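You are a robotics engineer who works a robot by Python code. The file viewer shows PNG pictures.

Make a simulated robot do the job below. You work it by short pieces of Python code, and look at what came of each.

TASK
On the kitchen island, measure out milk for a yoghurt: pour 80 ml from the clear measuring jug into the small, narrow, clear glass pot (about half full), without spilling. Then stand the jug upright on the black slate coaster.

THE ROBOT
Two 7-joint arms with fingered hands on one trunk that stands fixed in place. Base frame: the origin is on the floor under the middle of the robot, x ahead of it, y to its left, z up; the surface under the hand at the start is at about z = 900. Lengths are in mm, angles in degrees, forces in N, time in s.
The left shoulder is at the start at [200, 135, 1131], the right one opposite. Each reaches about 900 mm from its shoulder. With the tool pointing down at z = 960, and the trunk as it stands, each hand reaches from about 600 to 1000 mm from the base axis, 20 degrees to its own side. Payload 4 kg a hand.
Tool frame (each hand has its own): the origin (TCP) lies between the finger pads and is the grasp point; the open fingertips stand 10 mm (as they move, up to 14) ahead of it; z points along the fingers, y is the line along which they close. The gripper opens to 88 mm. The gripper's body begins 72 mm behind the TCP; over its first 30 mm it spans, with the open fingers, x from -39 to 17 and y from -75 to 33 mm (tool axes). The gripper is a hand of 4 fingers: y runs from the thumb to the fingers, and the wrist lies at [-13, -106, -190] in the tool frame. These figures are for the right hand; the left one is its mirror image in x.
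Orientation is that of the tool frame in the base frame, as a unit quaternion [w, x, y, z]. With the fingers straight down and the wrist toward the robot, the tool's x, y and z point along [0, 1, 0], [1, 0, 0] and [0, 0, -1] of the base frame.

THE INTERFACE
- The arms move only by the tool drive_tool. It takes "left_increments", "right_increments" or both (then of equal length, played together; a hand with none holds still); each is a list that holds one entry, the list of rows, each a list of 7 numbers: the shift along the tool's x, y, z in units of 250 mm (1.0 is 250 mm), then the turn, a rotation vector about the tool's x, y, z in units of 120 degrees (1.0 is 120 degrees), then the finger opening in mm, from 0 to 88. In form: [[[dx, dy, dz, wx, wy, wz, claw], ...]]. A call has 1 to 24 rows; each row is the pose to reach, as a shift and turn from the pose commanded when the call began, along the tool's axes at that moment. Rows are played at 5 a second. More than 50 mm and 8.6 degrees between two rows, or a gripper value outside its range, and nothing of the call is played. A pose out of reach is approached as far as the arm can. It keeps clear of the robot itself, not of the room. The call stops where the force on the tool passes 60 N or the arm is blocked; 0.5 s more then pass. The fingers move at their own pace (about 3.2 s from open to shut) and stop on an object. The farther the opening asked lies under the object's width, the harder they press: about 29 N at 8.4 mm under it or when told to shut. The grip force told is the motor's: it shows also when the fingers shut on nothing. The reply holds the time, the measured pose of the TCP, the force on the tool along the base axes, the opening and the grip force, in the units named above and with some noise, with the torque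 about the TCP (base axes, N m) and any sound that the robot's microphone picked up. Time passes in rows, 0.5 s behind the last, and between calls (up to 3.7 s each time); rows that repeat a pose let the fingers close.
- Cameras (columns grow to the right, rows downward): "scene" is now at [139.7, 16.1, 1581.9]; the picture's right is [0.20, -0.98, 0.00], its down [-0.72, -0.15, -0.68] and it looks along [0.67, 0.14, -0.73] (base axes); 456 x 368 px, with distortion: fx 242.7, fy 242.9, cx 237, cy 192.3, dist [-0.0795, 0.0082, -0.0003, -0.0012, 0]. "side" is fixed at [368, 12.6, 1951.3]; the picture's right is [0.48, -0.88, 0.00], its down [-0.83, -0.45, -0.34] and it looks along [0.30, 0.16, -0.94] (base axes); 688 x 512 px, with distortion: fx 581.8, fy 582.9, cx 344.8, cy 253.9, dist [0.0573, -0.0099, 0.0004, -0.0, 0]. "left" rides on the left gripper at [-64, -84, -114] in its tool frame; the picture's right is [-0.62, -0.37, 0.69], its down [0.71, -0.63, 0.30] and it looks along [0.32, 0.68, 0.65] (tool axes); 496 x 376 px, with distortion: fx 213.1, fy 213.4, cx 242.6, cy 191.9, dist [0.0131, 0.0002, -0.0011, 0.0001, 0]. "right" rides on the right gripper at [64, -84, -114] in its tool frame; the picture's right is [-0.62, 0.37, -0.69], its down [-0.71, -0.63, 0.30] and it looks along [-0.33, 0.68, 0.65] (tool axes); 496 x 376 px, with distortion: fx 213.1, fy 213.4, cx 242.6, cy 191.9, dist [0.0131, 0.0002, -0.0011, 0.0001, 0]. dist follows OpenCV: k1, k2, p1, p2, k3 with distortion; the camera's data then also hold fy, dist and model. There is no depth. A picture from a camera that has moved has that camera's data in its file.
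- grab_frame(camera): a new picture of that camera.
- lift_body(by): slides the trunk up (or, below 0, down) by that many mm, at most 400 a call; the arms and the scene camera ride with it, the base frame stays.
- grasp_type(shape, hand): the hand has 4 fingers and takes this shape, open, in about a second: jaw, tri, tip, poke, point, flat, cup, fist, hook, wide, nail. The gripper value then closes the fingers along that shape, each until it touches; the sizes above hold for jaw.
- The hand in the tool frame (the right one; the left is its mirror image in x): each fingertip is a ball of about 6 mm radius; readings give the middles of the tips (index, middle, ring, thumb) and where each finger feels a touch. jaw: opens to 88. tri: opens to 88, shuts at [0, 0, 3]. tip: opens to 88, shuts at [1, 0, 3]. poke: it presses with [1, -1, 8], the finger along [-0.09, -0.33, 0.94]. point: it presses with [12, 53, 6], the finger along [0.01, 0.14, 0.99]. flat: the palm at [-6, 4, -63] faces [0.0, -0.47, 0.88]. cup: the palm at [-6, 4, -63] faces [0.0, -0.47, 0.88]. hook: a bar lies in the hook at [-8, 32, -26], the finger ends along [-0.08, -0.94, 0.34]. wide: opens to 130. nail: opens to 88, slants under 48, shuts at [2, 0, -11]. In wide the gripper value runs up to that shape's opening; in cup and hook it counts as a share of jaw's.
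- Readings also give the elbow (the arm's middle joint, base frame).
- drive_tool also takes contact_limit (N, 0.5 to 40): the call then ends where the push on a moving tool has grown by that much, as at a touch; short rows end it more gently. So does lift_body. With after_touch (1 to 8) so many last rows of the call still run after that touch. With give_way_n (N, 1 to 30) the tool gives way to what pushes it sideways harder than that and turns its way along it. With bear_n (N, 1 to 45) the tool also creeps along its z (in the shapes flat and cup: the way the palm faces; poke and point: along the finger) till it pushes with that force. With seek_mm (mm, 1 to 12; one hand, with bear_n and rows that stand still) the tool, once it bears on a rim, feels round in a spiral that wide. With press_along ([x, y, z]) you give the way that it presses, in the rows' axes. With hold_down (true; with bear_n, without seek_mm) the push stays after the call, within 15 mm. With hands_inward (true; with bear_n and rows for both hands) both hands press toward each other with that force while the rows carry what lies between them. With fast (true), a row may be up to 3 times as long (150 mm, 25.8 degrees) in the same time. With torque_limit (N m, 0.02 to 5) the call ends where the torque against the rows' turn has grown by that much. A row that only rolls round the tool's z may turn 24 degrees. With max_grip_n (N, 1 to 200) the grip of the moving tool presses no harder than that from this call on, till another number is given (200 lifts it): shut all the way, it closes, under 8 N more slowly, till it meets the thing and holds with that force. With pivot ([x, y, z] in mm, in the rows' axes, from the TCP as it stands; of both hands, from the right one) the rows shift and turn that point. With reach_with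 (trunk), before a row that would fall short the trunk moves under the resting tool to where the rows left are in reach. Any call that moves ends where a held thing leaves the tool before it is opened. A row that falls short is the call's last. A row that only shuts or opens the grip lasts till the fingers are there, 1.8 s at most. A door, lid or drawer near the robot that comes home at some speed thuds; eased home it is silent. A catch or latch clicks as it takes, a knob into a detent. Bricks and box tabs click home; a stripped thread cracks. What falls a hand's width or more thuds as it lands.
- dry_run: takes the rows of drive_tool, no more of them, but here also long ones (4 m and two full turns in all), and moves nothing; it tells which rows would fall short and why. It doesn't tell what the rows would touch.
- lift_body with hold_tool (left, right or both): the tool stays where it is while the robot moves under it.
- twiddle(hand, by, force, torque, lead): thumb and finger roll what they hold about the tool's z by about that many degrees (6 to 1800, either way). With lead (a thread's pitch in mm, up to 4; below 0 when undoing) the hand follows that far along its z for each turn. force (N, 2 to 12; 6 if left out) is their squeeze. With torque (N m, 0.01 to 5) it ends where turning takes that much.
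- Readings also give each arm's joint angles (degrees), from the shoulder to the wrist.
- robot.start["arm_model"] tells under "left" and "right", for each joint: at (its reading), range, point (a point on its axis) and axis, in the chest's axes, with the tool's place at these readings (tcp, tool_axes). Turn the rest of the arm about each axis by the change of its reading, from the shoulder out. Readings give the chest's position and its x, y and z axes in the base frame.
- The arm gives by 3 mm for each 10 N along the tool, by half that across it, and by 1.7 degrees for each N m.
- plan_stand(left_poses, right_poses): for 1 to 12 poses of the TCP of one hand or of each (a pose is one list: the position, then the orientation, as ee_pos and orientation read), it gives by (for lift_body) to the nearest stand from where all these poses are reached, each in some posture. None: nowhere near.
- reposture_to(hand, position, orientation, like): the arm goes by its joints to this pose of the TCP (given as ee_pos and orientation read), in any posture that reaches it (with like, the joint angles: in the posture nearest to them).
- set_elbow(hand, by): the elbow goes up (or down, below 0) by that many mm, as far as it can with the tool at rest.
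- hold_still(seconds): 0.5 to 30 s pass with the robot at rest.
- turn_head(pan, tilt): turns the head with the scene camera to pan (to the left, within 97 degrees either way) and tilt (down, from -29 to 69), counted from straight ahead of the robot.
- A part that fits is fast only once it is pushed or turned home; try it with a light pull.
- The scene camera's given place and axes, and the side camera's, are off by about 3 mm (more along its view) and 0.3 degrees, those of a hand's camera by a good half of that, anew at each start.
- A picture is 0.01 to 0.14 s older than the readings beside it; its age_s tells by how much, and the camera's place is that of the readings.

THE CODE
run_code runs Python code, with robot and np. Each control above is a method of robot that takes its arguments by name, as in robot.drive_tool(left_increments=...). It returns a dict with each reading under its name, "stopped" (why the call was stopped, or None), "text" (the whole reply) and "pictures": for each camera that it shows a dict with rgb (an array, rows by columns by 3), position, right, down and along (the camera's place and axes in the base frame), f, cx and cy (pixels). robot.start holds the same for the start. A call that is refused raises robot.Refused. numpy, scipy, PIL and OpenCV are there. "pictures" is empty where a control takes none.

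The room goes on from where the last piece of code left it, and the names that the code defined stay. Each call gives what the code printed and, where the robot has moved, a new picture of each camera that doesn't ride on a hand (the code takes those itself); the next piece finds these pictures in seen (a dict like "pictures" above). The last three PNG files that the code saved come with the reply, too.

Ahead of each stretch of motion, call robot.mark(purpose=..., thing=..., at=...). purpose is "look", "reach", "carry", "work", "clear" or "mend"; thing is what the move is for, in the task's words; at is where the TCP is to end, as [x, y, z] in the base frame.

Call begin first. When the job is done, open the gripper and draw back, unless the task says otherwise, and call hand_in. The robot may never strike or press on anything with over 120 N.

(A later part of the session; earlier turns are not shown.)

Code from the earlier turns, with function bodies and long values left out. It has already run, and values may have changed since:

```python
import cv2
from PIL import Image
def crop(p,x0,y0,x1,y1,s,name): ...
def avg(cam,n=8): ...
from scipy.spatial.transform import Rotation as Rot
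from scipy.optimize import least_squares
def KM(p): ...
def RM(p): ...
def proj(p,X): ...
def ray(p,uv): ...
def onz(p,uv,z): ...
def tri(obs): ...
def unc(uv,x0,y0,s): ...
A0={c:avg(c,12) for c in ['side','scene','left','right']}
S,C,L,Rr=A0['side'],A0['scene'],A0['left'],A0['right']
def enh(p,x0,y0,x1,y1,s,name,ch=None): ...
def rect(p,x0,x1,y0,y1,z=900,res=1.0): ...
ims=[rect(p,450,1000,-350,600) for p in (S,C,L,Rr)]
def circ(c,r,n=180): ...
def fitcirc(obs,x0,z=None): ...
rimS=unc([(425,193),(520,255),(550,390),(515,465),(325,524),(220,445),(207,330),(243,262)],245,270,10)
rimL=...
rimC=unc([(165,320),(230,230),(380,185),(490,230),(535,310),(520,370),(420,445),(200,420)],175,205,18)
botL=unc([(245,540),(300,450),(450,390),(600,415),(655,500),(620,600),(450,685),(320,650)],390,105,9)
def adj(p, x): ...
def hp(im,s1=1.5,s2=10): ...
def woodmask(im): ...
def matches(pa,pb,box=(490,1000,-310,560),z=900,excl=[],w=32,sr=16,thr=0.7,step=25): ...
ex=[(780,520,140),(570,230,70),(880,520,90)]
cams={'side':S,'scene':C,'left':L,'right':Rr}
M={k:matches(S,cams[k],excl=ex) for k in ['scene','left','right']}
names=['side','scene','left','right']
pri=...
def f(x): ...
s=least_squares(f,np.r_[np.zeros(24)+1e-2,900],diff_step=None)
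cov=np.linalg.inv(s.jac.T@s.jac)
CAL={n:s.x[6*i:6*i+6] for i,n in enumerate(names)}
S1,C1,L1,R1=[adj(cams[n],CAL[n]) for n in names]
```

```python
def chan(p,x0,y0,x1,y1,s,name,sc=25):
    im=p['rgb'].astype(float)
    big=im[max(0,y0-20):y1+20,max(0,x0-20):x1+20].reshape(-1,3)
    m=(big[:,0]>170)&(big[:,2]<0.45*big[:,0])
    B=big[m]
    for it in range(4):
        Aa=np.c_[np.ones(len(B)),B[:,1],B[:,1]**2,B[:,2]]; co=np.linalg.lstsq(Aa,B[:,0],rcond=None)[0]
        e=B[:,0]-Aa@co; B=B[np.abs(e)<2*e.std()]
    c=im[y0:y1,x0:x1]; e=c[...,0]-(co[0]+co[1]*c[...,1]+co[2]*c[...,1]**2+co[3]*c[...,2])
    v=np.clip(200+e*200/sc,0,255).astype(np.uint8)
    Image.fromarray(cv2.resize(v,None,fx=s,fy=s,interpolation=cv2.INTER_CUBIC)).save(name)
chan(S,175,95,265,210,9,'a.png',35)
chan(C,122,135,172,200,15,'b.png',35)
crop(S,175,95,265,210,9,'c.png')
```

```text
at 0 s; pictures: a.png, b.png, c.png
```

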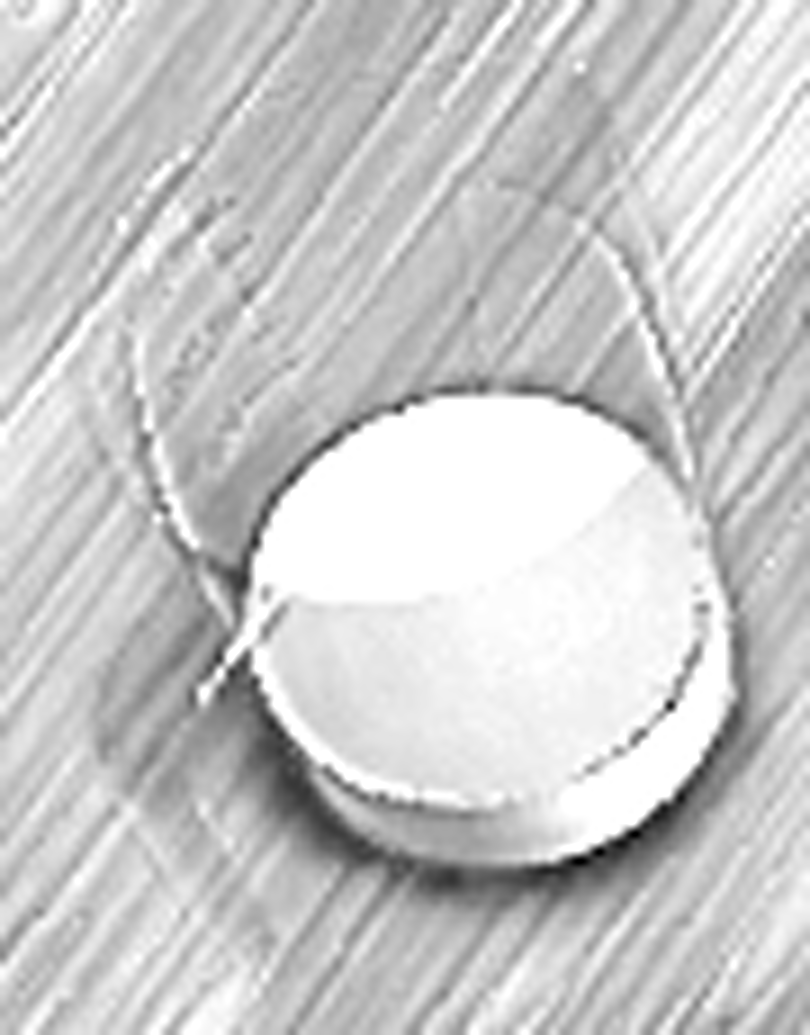

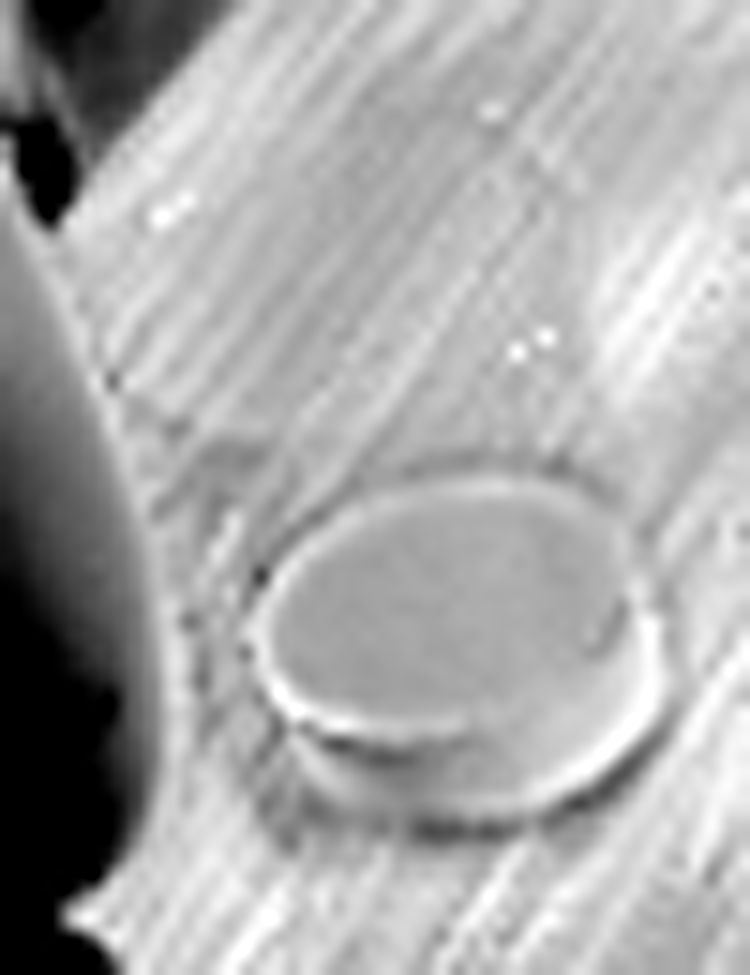

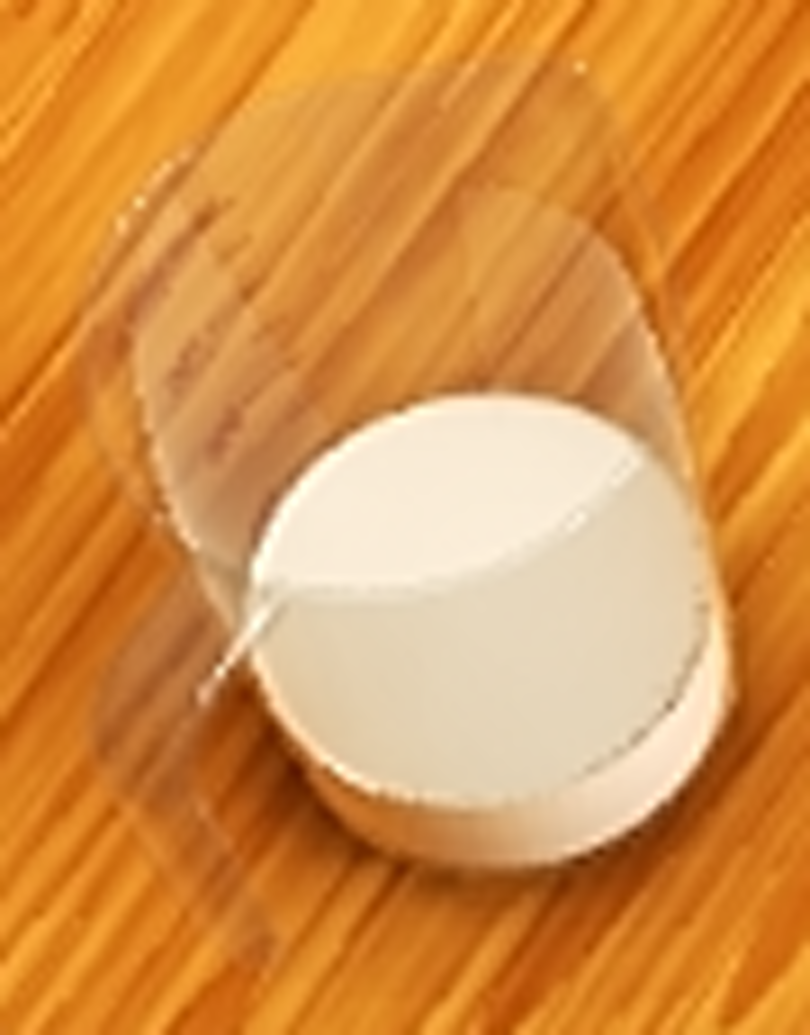

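```python
uS=lambda p:unc(p,175,95,9); uC=lambda p:unc(p,122,135,15); uL=lambda p:unc(p,200,135,9)
mS=uS([(490,392),(400,410),(310,470),(255,560),(250,640),(290,730),(370,790),(470,808),(570,783),(660,712),(705,620),(690,520),(640,452),(570,406)])
mC=uC([(470,472),(370,492),(290,560),(256,640),(290,710),(390,738),(500,715),(595,655),(632,580),(580,495)])
mL=uL([(555,325),(470,365),(400,450),(373,550),(400,645),(480,690),(570,650),(640,560),(662,460),(635,365)])
print('milk',fitcirc([(S1,mS),(C1,mC),(L1,mL)],[750,480,940,48]))
bS=uS([(330,815),(400,855),(490,868),(590,848),(670,795),(725,720)])
bC=uC([(340,795),(450,818),(550,798),(630,740),(665,670)])
bL=uL([(550,715),(640,680),(715,590),(740,500),(720,425)])
print('bottom',fitcirc([(S1,bS),(C1,bC),(L1,bL)],[750,480,905,48]))
rS=uS([(185,155),(125,222),(83,320),(100,440),(160,520),(270,585),(380,595),(480,570),(575,520),(635,462)])
rC=uC([(160,215),(185,203),(518,350),(547,337),(120,390),(230,445)])
rL=uL([(390,258),(388,205),(115,220)])
print('rim',fitcirc([(S1,rS),(C1,rC)],[750,480,1040,55]))
print('spout',tri([(S1,uS((580,67))),(C1,uC((492,112)))]))
print('spout',tri([(S1,uS((580,67))),(C1,uC((492,112))),(L1,uL((325,120)))]))
print('handle end',tri([(S1,uS((262,962))),(C1,uC((285,850))),(L1,uL((695,750)))]))
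print('handle hl',tri([(S1,uS((205,697))),(C1,uC((215,565)))]))
for z in (1010,1020,1030,1040): print(z,onz(S1,uS([(205,697),(275,600),(100,690),(185,565),(95,760),(180,790)]),z).round(0).tolist())
enh(C,122,135,172,200,15,'b.png'); crop(L,200,135,295,230,9,'c.png')
```

```text
milk (array([749.3, 480.2, 939.1,  49.9]), array([ 1.1,  0.4, -0.6, -0.8, -1. , -0.6,  0.2,  0.5,  0.1, -0.3,  0.2,
       -0.6, -0.6,  0.8,  1.6,  3.1, -1.7, -1.6,  0.5,  0.7, -1. , -1.1,
       -1.2, -0.2,  0.7, -1.7, -1. , -0.1, -0.3,  1.3,  0.6,  1.2,  0.7,
        0.7]))
bottom (array([749.9, 479.4, 908.5,  50.6]), array([ 1. ,  0.1, -1. , -1.1, -1.1,  0.3, -1.7, -1. ,  0.8, -0.1, -0.3,
        0.8, -0.2,  1. ,  2.1,  0.3]))
rim (array([ 751.4,  481.1, 1041.7,   58.4]), array([-0.3, -0.6,  0.1, -0.4, -0.7,  0.3, -0. , -0.8,  0.1,  1.1,  1.3,
       -0.4, -2.4,  1. , -0.5,  2.2]))
spout (array([ 823.1,  476.6, 1042.4]), [array([1.1, 0.3]), array([-0.5, -0. ])])
spout (array([ 806.7,  454.5, 1046.8]), [array([ 6.3, 10.8]), array([2.7, 2.2]), array([-14.6,   2.9])])
handle end (array([652.1, 473.3, 943.8]), [array([-1.4, -0.1]), array([0.5, 0.6]), array([-0.7, -1. ])])
handle hl (array([ 674.5,  479.6, 1018.7]), [array([-0.8, -0.1]), array([0.4, 0. ])])
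1010 [[678.0, 483.0, 1010.0], [703.0, 482.0, 1010.0], [669.0, 502.0, 1010.0], [701.0, 502.0, 1010.0], [656.0, 494.0, 1010.0], [658.0, 475.0, 1010.0]]
1020 [[675.0, 478.0, 1020.0], [699.0, 477.0, 1020.0], [666.0, 496.0, 1020.0], [697.0, 497.0, 1020.0], [653.0, 489.0, 1020.0], [655.0, 471.0, 1020.0]]
1030 [[671.0, 473.0, 1030.0], [696.0, 472.0, 1030.0], [663.0, 491.0, 1030.0], [694.0, 492.0, 1030.0], [650.0, 484.0, 1030.0], [652.0, 466.0, 1030.0]]
1040 [[668.0, 468.0, 1040.0], [692.0, 467.0, 1040.0], [659.0, 486.0, 1040.0], [690.0, 487.0, 1040.0], [646.0, 478.0, 1040.0], [649.0, 461.0, 1040.0]]
at 0 s; pictures: b.png, c.png
```

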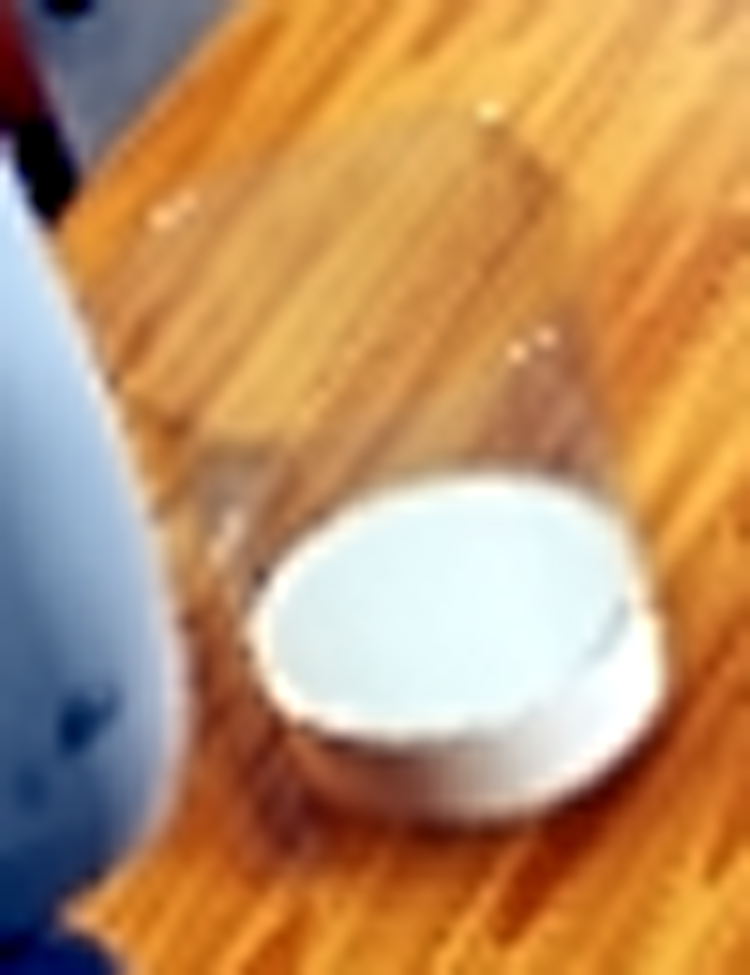

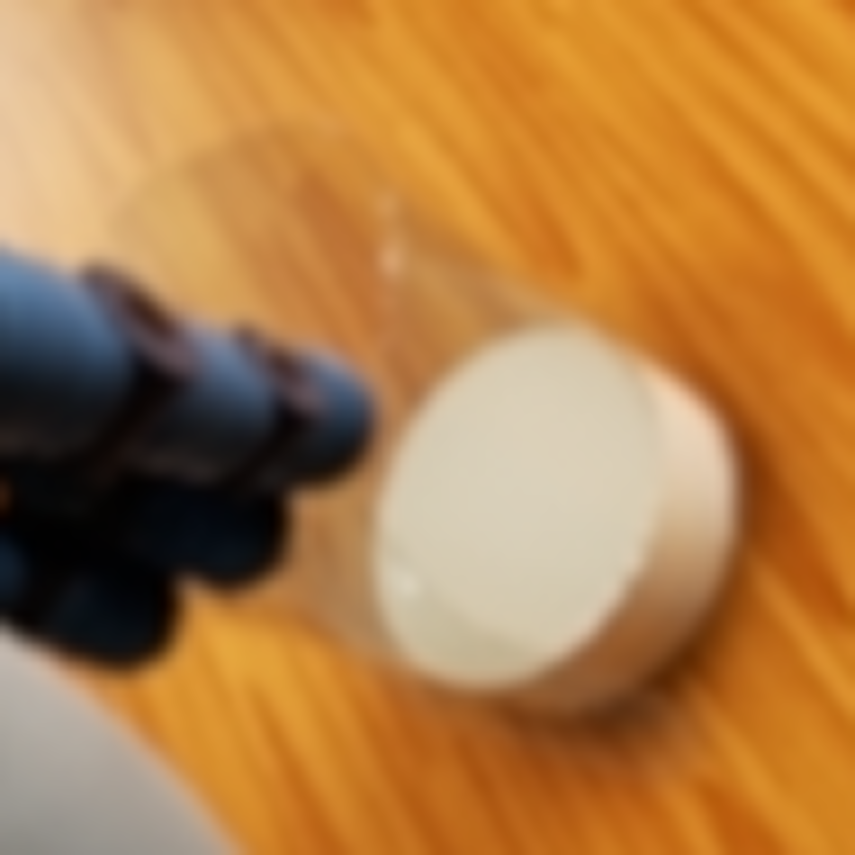

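```python
AM=robot.start['arm_model']
def q2R(q): return Rot.from_quat([q[1],q[2],q[3],q[0]]).as_matrix()
def R2q(R): q=Rot.from_matrix(R).as_quat(); return [q[3],q[0],q[1],q[2]]
def Rz(a): return Rot.from_euler('z',a,degrees=True).as_matrix()
def Ry(a): return Rot.from_euler('y',a,degrees=True).as_matrix()
def Rx(a): return Rot.from_euler('x',a,degrees=True).as_matrix()
def fk(h,q,chest=np.array([201.3,.4,1131.4])):
    m=AM[h]; R=np.eye(3); t=np.zeros(3); pts=[];axs=[]
    for i in range(7):
        p=np.array(m['point'][i]); a=np.array(m['axis'][i]); a/=np.linalg.norm(a)
        pts.append(R@p+t+chest); axs.append(R@a)
        Ri=Rot.from_rotvec(a*np.radians(q[i]-m['at'][i])).as_matrix()
        t=t+R@(p-Ri@p); R=R@Ri
    return R@np.array(m['tcp'])+t+chest,R@np.array(m['tool_axes']).T,np.array(pts),np.array(axs)
def ik(h,p,R,q0,chest=np.array([201.3,.4,1131.4])):
    rg=np.array(AM[h]['range']); q0=np.clip(q0,rg[:,0]+1.1,rg[:,1]-1.1)
    def f(q):
        a,b,_,_=fk(h,q,chest); return np.r_[a-p,300*Rot.from_matrix(b@R.T).as_rotvec(),0.05*(q-q0)]
    s=least_squares(f,q0,bounds=(rg[:,0]+1,rg[:,1]-1)); return s.x,np.linalg.norm(s.fun[:6])
RH=np.array([[0,0,1],[0,1,0],[-1,0,0.]])  # tool z ahead, x down
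RD=np.array([[0,1,0],[1,0,0],[0,0,-1.]])
cmd={'left':[np.array(robot.start['left_ee_pos']),RD.copy()],'right':[np.array(robot.start['right_ee_pos']),RD.copy()]}
def mkrows(h,poses,base=None):
    p0,R0=base or cmd[h]
    return [list(R0.T@(p-p0)/250)+list(np.degrees(Rot.from_matrix(R0.T@R).as_rotvec())/120)+[float(g)] for p,R,g in poses]
def slerp(Ra,Rb,s): return Ra@Rot.from_rotvec(s*Rot.from_matrix(Ra.T@Rb).as_rotvec()).as_matrix()
def ease(n,k=1.0):
    s=np.arange(1,n+1)/n; return (1-k)*s+k*(3*s*s-2*s**3)
def line(a,b,n,g,k=1.0): return [(a[0]+(b[0]-a[0])*s,slerp(a[1],b[1],s),g) for s in ease(n,k)]
def sim(h,path,q,every=4):
    for i,(p,R,g) in enumerate(path):
        q,e=ik(h,p,R,q); _,_,pts,ax=fk(h,q)
        if i%every==every-1 or i==len(path)-1: print(i,p.round(0),'q',q.round(0),'e%.1f'%e,'elb',pts[3].round(0),'wr',pts[5].round(0))
    return q
pre=[np.array([610,480,1000.]),RH]
gr=[np.array([702,462,997.]),RH]
q=sim('left',line(cmd['left'],pre,20,88),np.array(robot.start['left_joint angles']))
qg=sim('left',line(pre,gr,4,88),q)
lip_t=RH.T@(np.array([823,480,1042])-gr[0])
for yaw in (-45,-70,-90):
    print('yaw',yaw)
    R0=Rz(yaw)@RH; R1=Rz(yaw)@Ry(68)@RH
    a=[np.array([546,231,1100])-Rz(yaw)@[60,0,0]-R0@lip_t,R0]; b=[np.array([546,231,985])-R1@lip_t,R1]
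    q=sim('left',line(gr,a,8,0),qg,8); q=sim('left',line(a,b,8,0),q)
print(robot.dry_run(left_increments=[mkrows('left',line(cmd['left'],pre,20,88,.8)+line(pre,gr,4,88))])['text'])
```

```text
3 [ 508.  409. 1165.] q [ 54.   4.  -6. 121.  57.  46. -88.] e0.0 elb [ 232.  185. 1489.] wr [ 377.  429. 1338.]
7 [ 536.  429. 1119.] q [  59.   15.   -5.  129.   95.   51. -104.] e0.0 elb [ 262.  245. 1472.] wr [ 355.  446. 1238.]
11 [ 570.  452. 1065.] q [  61.   33.   -1.  134.  131.   70. -112.] e0.0 elb [ 309.  332. 1416.] wr [ 359.  428. 1113.]
15 [ 598.  472. 1019.] q [  62.   50.   10.  133.  155.   87. -108.] e0.0 elb [ 348.  394. 1338.] wr [ 396.  391. 1020.]
19 [ 610.  480. 1000.] q [  65.   57.   19.  130.  163.   91. -107.] e0.0 elb [ 346.  423. 1297.] wr [420. 374. 987.]
3 [702. 462. 997.] q [  80.   78.   53.  119.  163.   78. -141.] e0.0 elb [ 293.  482. 1184.] wr [512. 356. 984.]
yaw -45
7 [ 405.  346. 1055.] q [122.  51.  33. 144.  75.  63. -92.] e0.0 elb [  56.  401. 1332.] wr [ 196.  406. 1042.]
3 [ 439.  313. 1068.] q [122.  26.  50. 146.  82.  43. -89.] e37.3 elb [ 130.  300. 1447.] wr [ 259.  399. 1169.]
7 [ 472.  280. 1080.] q [123. -24.  67. 146.  84.  43. -67.] e39.8 elb [ 302.   40. 1466.] wr [ 369.  292. 1277.]
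yaw -70
7 [ 467.  395. 1055.] q [103.  55.  34. 116.  58.  72. -65.] e0.0 elb [ 151.  446. 1311.] wr [ 303.  537. 1042.]
3 [ 483.  351. 1068.] q [101.  32.  38. 130.  62.  52. -78.] e0.0 elb [ 180.  350. 1423.] wr [ 327.  469. 1163.]
7 [ 499.  307. 1080.] q [ 96.   5.  47. 141.  74.  32. -87.] e0.0 elb [ 221.  192. 1489.] wr [ 371.  348. 1252.]
yaw -90
7 [ 528.  412. 1055.] q [ 86.  62.  31.  93.  49.  86. -51.] e0.0 elb [ 245.  465. 1274.] wr [ 422.  602. 1042.]
3 [ 528.  365. 1068.] q [ 86.  40.  33. 110.  46.  64. -67.] e0.0 elb [ 239.  389. 1388.] wr [ 422.  529. 1163.]
7 [ 528.  318. 1080.] q [ 85.  16.  40. 128.  52.  39. -82.] e0.0 elb [ 234.  259. 1471.] wr [ 422.  401. 1252.]
every row is in reach
left fingertips at the last pose, as now bent (base frame): [[703.0, 511.0, 1002.0], [704.0, 512.0, 988.0], [701.0, 512.0, 974.0], [702.0, 412.0, 997.0]]
at 0 s; pictures: scene, side
```

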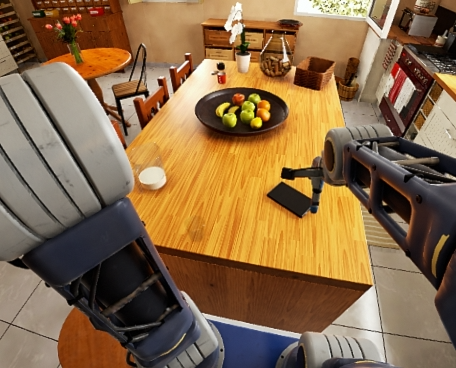

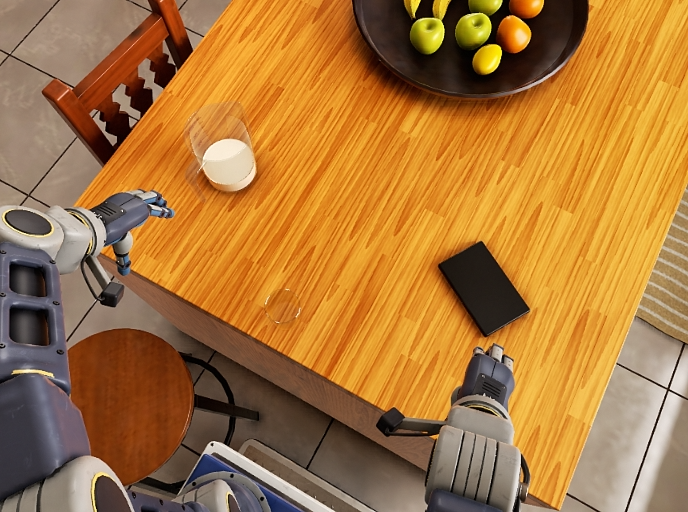

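```python
last={}
def show(r,h='left'):
    print('t',r.get('t'),'stopped',r['stopped'])
    for k in r:
        if k.startswith(h) or k not in robot.start: print('  ',k,r[k])
    print('   chest',r.get('chest position'))
def go(path=None,rpath=None,quiet=False,**kw):
    a={}
    if path: a['left_increments']=[mkrows('left',path)]
    if rpath: a['right_increments']=[mkrows('right',rpath)]
    r=robot.drive_tool(**a,**kw); last['r']=r
    for h,pp in (('left',path),('right',rpath)):
        if pp:
            cmd[h]=[np.array(pp[-1][0],float),pp[-1][1]] if not r['stopped'] else [np.array(r[h+'_ee_pos']),q2R(r[h+'_orientation'])]
            if not quiet:
                show(r,h); print('   err',(np.array(r[h+'_ee_pos'])-pp[-1][0]).round(1),np.degrees(Rot.from_matrix(q2R(r[h+'_orientation'])@pp[-1][1].T).as_rotvec()).round(2))
    return r
pre=[np.array([615,490,1000.]),RH]
robot.mark(purpose='reach',thing='handle of the clear measuring jug',at=pre[0].tolist())
r=robot.grasp_type(shape='hook',hand='left'); show(r)
path=line(cmd['left'],pre,22,88,.8)
d=robot.dry_run(left_increments=[mkrows('left',path)]); print(d['text'])
if d['text'].startswith('every row'): r=go(path)
A1={c:avg(c,8) for c in ['side','scene','left']}
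crop(A1['left'],0,0,496,376,2.5,'a.png')
crop(A1['side'],80,90,320,340,4,'b.png')
```

```text
t 1.6 stopped None
   left_ee_pos [496.3, 401.0, 1184.5]
   left_orientation [-0.001, 0.707, 0.707, -0.001]
   left_ft_force [-0.5, 0.1, -0.2]
   left_ft_torque [0.03, 0.01, 0.02]
   left_finger_gap 40.2
   left_finger_force 0.0
   left_shape hook
   left_fingertips [[-7.0, 27.9, -12.8], [9.7, 31.4, -8.1], [24.4, 29.8, -10.3], [-40.1, 41.7, -35.0]]
   left_joint angles [51.4, 0.1, -4.4, 117.9, 42.2, 47.7, -81.1]
   left_elbow [220.5, 166.2, 1492.4]
   chest [201.3, 0.5, 1131.4]
every row is in reach
left fingertips at the last pose, as now bent (base frame): [[601.0, 518.0, 1006.0], [606.0, 522.0, 991.0], [603.0, 520.0, 976.0], [579.0, 532.0, 1040.0]]
t 6.9 stopped None
   left_ee_pos [613.2, 490.7, 1000.8]
   left_orientation [0.706, 0.002, 0.708, 0.0]
   left_ft_force [0.6, 0.0, 0.3]
   left_ft_torque [-0.01, -0.03, 0.02]
   left_finger_gap 40.2
   left_finger_force 0.1
   left_shape hook
   left_fingertips [[-7.0, 27.9, -12.8], [7.9, 32.3, -7.3], [23.4, 25.9, -13.2], [-40.4, 41.2, -35.5]]
   left_joint angles [61.5, 56.0, 14.3, 128.5, 163.8, 90.2, -102.6]
   left_elbow [358.1, 410.0, 1302.6]
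   left joints allow a turn about the tool's z of [80.0, -10.0]
   chest [201.4, 0.7, 1131.9]
   err [-1.8  0.7  0.8] [ 0.16  0.16 -0.16]
at 7 s; pictures: scene, side, a.png, b.png
```

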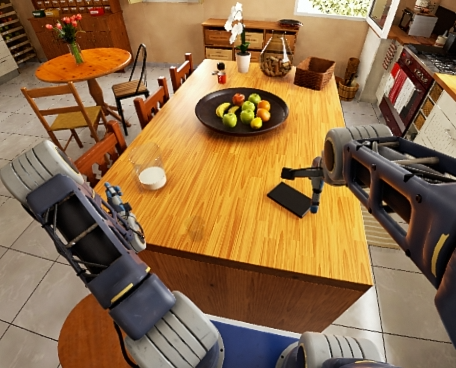

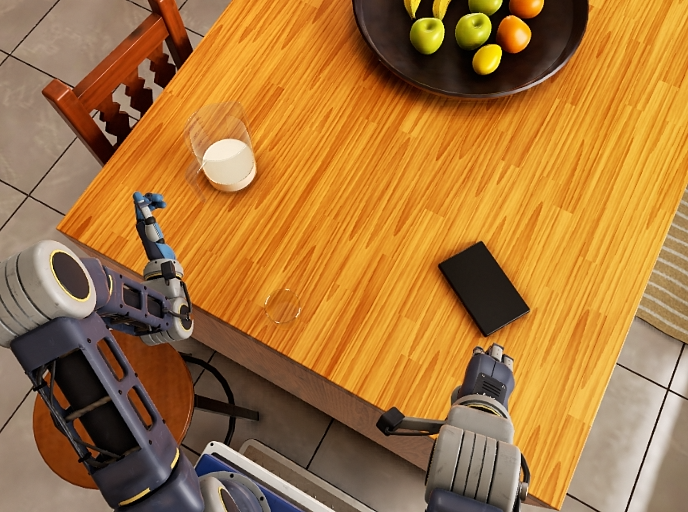

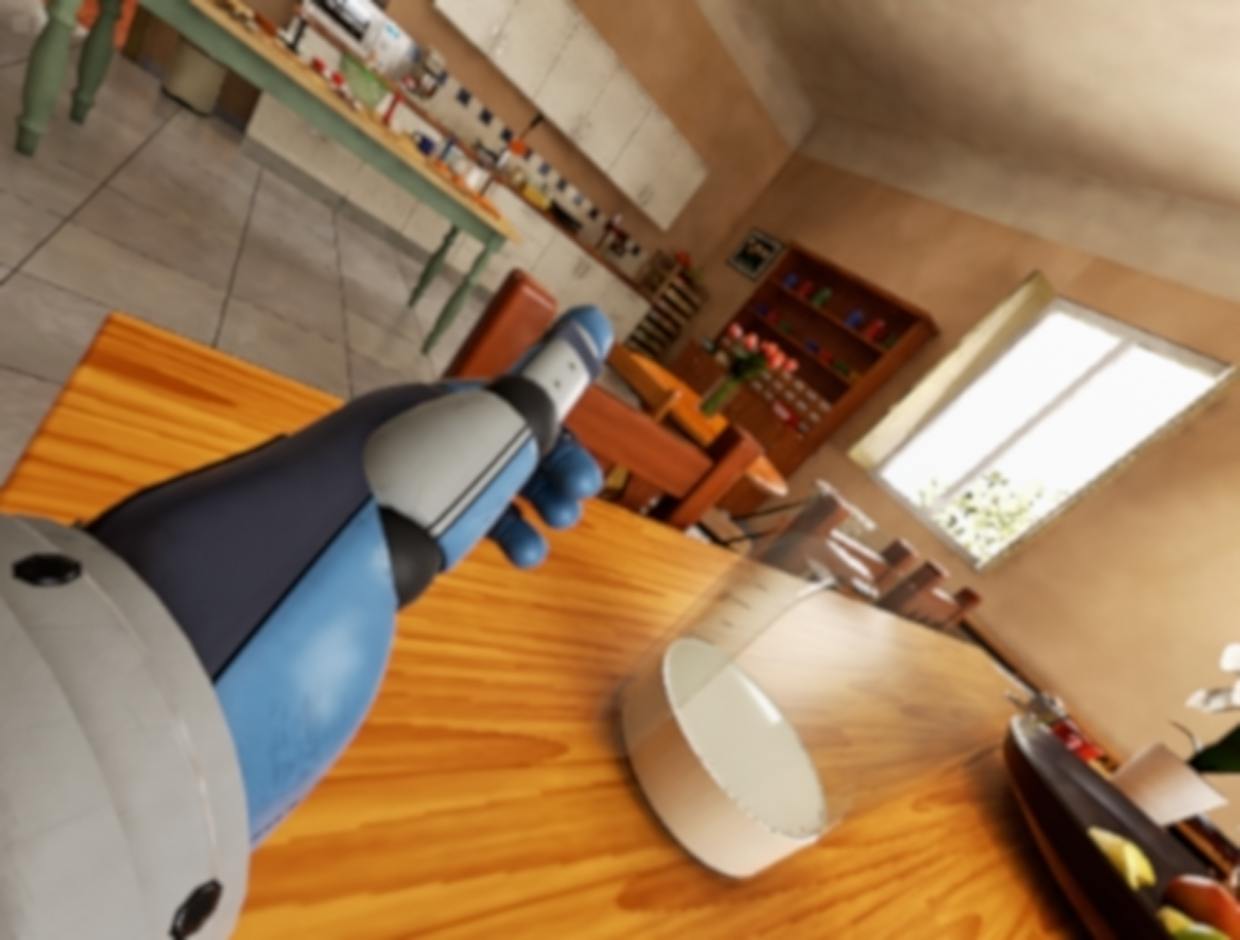

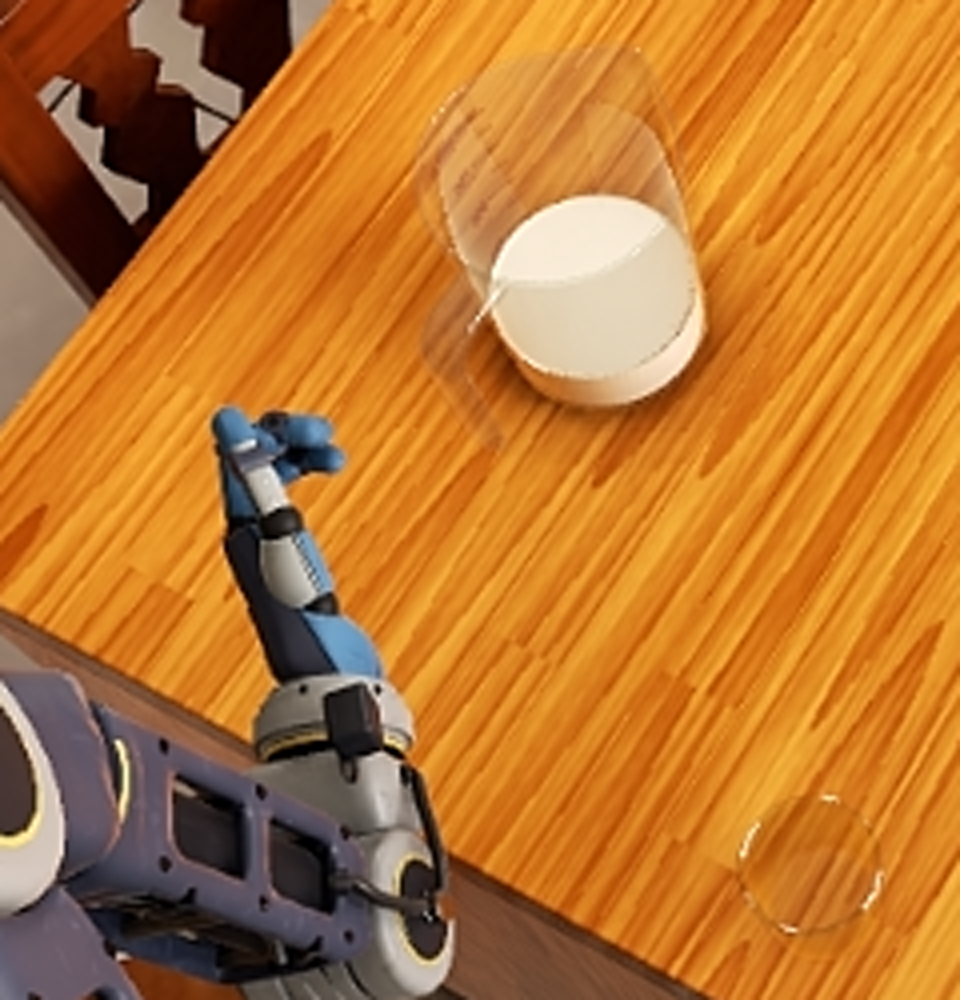

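```python
def plane(p,o,u,v,ur,vr,res):
    us=np.arange(ur[0],ur[1],res); vs=np.arange(vr[1],vr[0],-res)
    U,V=np.meshgrid(us,vs); W=np.array(o,float)+U.reshape(-1,1)*np.array(u)+V.reshape(-1,1)*np.array(v)
    uv=proj(p,W).astype(np.float32)
    return cv2.remap(p['rgb'],uv[:,0].reshape(U.shape),uv[:,1].reshape(U.shape),cv2.INTER_CUBIC)
def ticks(im,ur,vr,res,st=10):
    im=im.copy()
    for u in range(int(np.ceil(ur[0]/st)*st),int(ur[1]),st):
        x=int((u-ur[0])/res); cv2.putText(im,str(u),(x-12,12),0,.38,(0,0,255),1)
        for v in range(int(np.ceil(vr[0]/st)*st),int(vr[1]),st):
            y=int((vr[1]-v)/res); cv2.circle(im,(x,y),1,(0,0,255),-1)
            if u-st<ur[0]: cv2.putText(im,str(v),(0,y+4),0,.38,(0,0,255),1)
    return im
def sharp(im,s=25,k=1.5):
    f=im.astype(np.float32); return np.clip(f+k*(f-cv2.GaussianBlur(f,(0,0),s)),0,255).astype(np.uint8)
L2=adj(A1['left'],CAL['left']);S2=adj(A1['side'],CAL['side']);C2=adj(A1['scene'],CAL['scene'])
print(L2['position'])
ur,vr=(630,730),(915,1060)
Image.fromarray(np.hstack([ticks(sharp(plane(p,(0,480,0),(1,0,0),(0,0,1),ur,vr,1/6),40,1.5),ur,vr,1/6) for p in (L2,S2,C2)])).save('a.png')
Image.fromarray(sharp(cv2.resize(L2['rgb'][180:360,230:420],None,fx=6,fy=6,interpolation=cv2.INTER_CUBIC),30,1.5)).save('b.png')
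```

```text
[ 499.06629429  406.27240519 1064.22861412]
at 7 s; pictures: a.png, b.png
```

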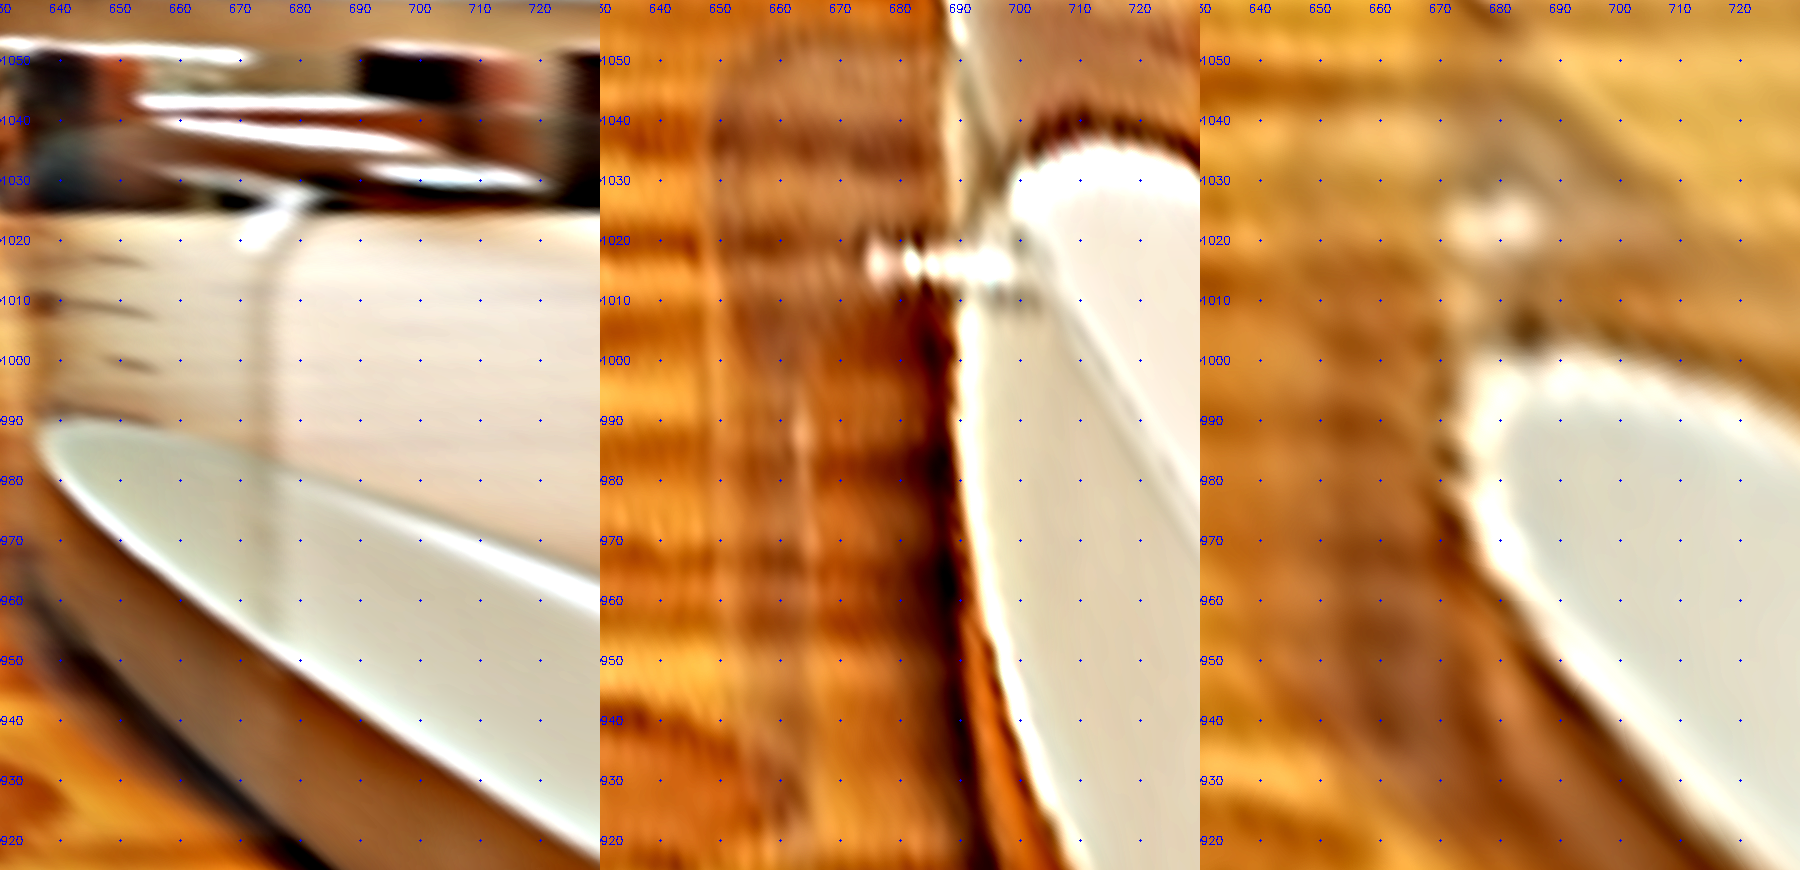

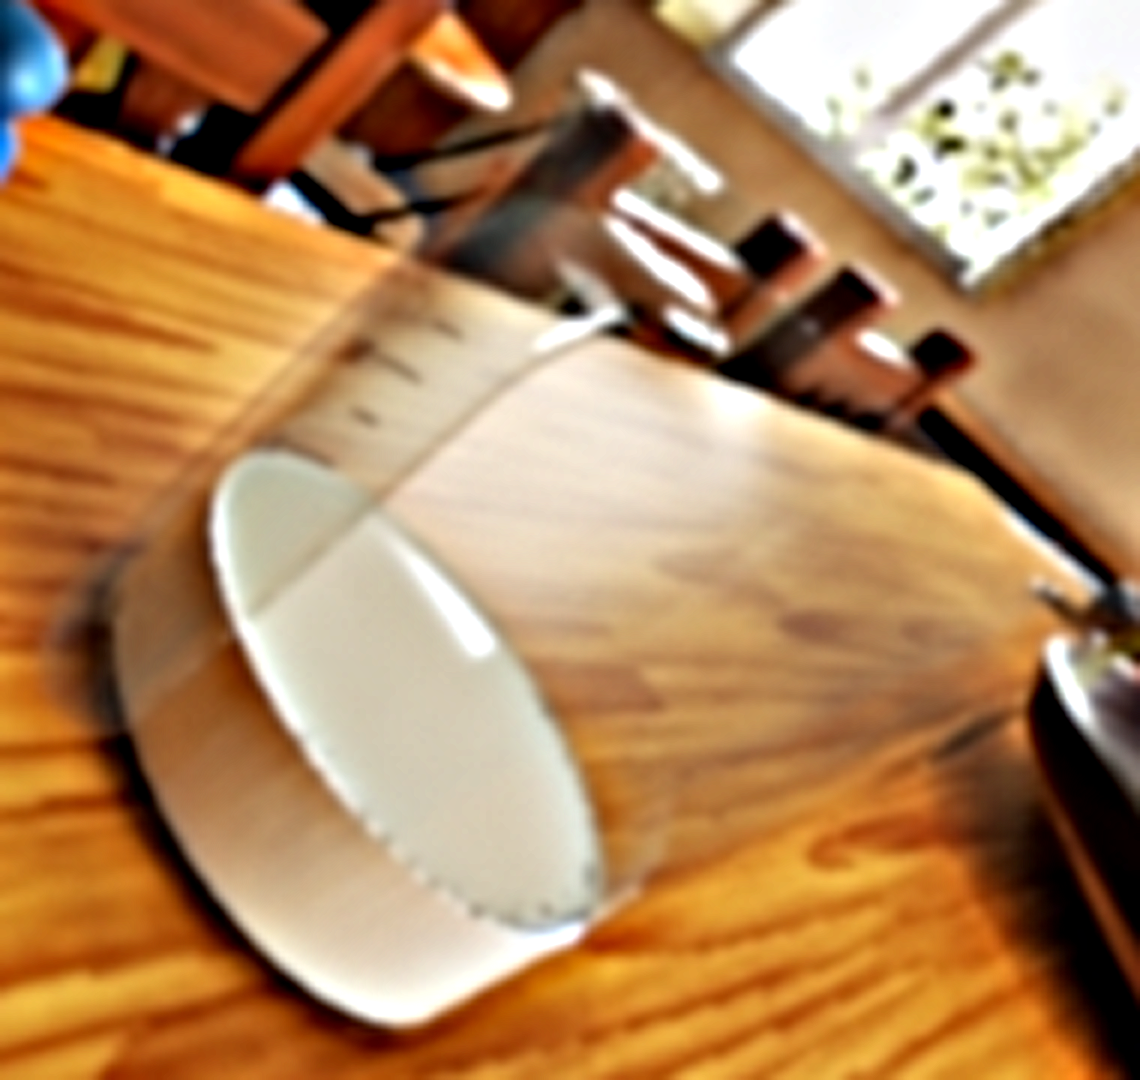

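```python
ur,vr=(-525,-400),(905,1065)
Image.fromarray(np.hstack([ticks(sharp(plane(p,(657,0,0),(0,-1,0),(0,0,1),ur,vr,1/6),40,1.2),ur,vr,1/6) for p in (L2,C2)])).save('a.png')
import io
def azprof(p,c,zs,w=25):
    d=np.r_[np.array(c)-p['position'][:2],0]; d/=np.linalg.norm(d); u=np.array([d[1],-d[0],0])
    im=plane(p,(c[0],c[1],0),u,(0,0,1),(-w,w),zs,1.0).astype(float)
    return u,im.mean(0)
ims=[]
for p in (L2,S2,C2,L1):
    u,pr=azprof(p,(657,480),(960,1000)); print(u.round(3))
    ur,vr=(-35,35),(905,1065)
    ims.append(ticks(sharp(plane(p,(657,480,0),u,(0,0,1),ur,vr,1/6),60,1.5),ur,vr,1/6))
Image.fromarray(np.hstack(ims)).save('b.png')
```

```text
[ 0.423 -0.906  0.   ]
[ 0.852 -0.524  0.   ]
[ 0.667 -0.745  0.   ]
[ 0.501 -0.865  0.   ]
at 7 s; pictures: a.png, b.png
```

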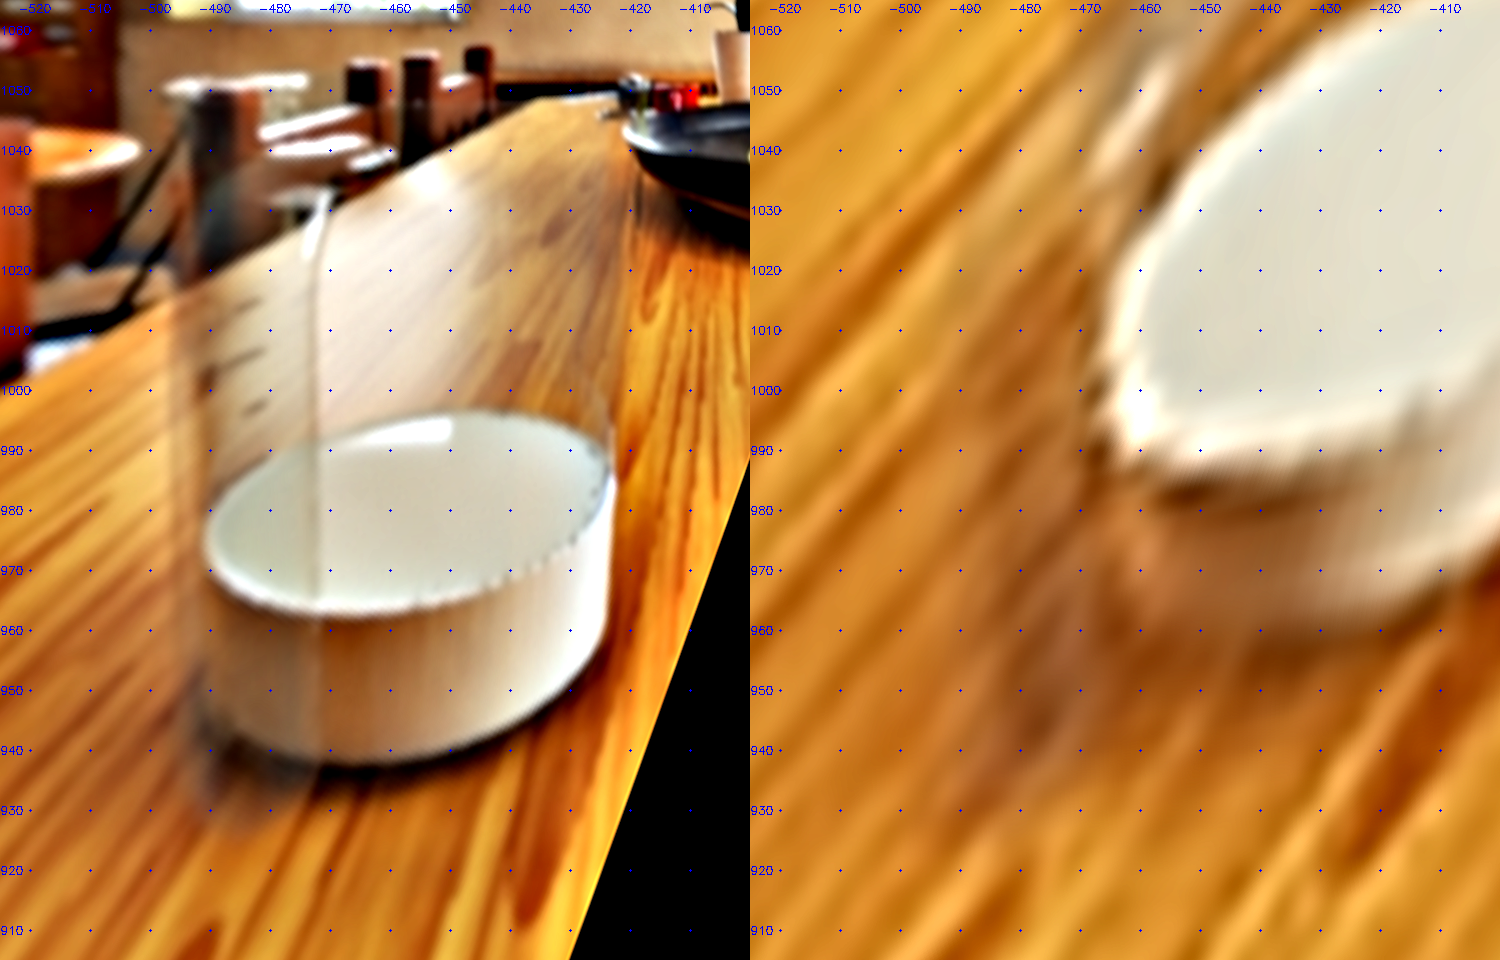

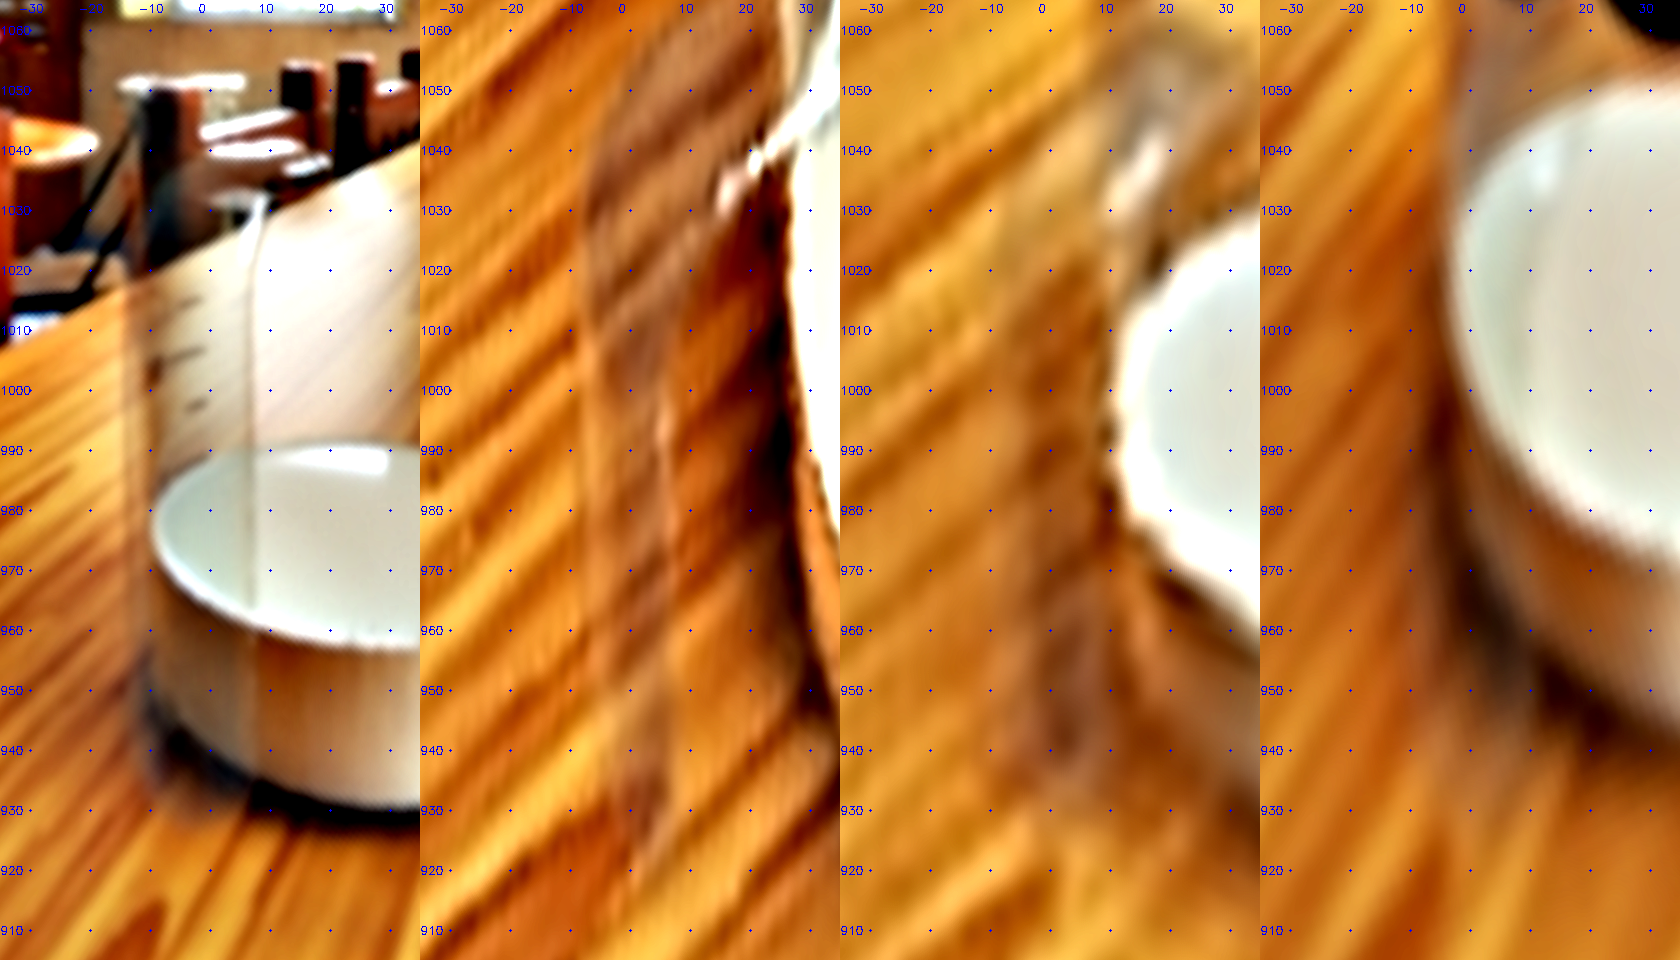

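```python
uL2=lambda p:unc(p,230,180,6)
mL2=uL2([(260,450),(212,510),(235,620),(300,745),(375,830),(470,905),(545,928),(600,890),(585,780),(520,660),(430,555),(340,478)])
bL2=uL2([(112,630),(130,750),(200,875),(290,970),(390,1027),(470,1003)])
print('milk all',fitcirc([(S1,mS),(C1,mC),(L1,mL),(L2,mL2)],[750,480,940,48]))
print('milk S,L2',fitcirc([(S1,mS),(L2,mL2)],[750,480,940,48]))
print('bottom',fitcirc([(S1,bS),(C1,bC),(L1,bL),(L2,bL2)],[750,480,905,48]))
r=last['r']; tp=np.array(r['left_ee_pos']); tR=q2R(r['left_orientation'])
ur,vr=(-80,60),(-130,20)
ims=[]
for xx in (-7,24):
    im=ticks(plane(S2,tp+tR[:,0]*xx,-tR[:,1],tR[:,2],ur,vr,1/6),ur,vr,1/6)
    for t in r['left_fingertips']:
        if abs(t[0]-xx)<3: cv2.circle(im,(int((-t[1]-ur[0])*6),int((vr[1]-t[2])*6)),36,(0,255,0),1)
    ims.append(im)
Image.fromarray(np.hstack(ims)).save('a.png')
def overlay(p,pts,box,s,name=None,col=(0,255,0),rad=1,sh=0):
    x0,y0,x1,y1=box; im=cv2.resize(p['rgb'][y0:y1,x0:x1],None,fx=s,fy=s,interpolation=cv2.INTER_CUBIC)
    if sh: im=sharp(im,5*s,sh)
    if pts is not None:
        for u in proj(p,pts):
            if np.all(np.abs(u)<5000): cv2.circle(im,(int((u[0]-x0+.5)*s),int((u[1]-y0+.5)*s)),rad,col,-1)
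    if name: Image.fromarray(im).save(name)
    return im
tips=tp+np.array(r['left_fingertips'])@tR.T
overlay(L2,np.vstack([tips,tp+tR@[6,4,-63],tp+tR@[8,32,-26]]),(60,100,280,330),5,'b.png',rad=3);
```

```text
milk all (array([751.8, 482.7, 935.2,  50.2]), array([-0.2, -0.8, -1.6, -1.3, -1. , -0.1,  1.1,  1.6,  1.1,  0.3,  0.4,
       -1. , -1.4, -0.3,  3. ,  4.3, -1.2, -1.9, -0.5, -0.7, -2.2, -1.7,
       -1. ,  0.9,  2.5,  0. ,  0.1,  0.1, -1.1,  0. , -0.6,  0.6,  1. ,
        1.8,  2.4,  2.1,  1.4,  1.6, -0.4, -1.7, -2.3, -0.8,  0.3, -0.5,
       -2.6,  0.5]))
milk S,L2 (array([750.9, 482.8, 935.1,  50.1]), array([ 0.6, -0.3, -1.4, -1.5, -1.5, -0.8,  0.4,  1.1,  0.9,  0.5,  0.9,
       -0.2, -0.5,  0.6,  2.3,  1.5,  0.7,  1. , -0.9, -1.8, -2.1, -0.2,
        1.3,  0.5, -1.8,  0.8]))
bottom (array([752.6, 482.4, 902.7,  50.5]), array([ 1.9,  1.1,  0.1, -0.1, -0.2,  0.9, -3.2, -3.1, -1.1, -1. ,  0.1,
       -0.5, -1.7,  0.1,  2.3,  1.5,  1.7,  2.7,  1. , -0.7, -1. , -0.8]))
at 7 s; pictures: a.png, b.png
```

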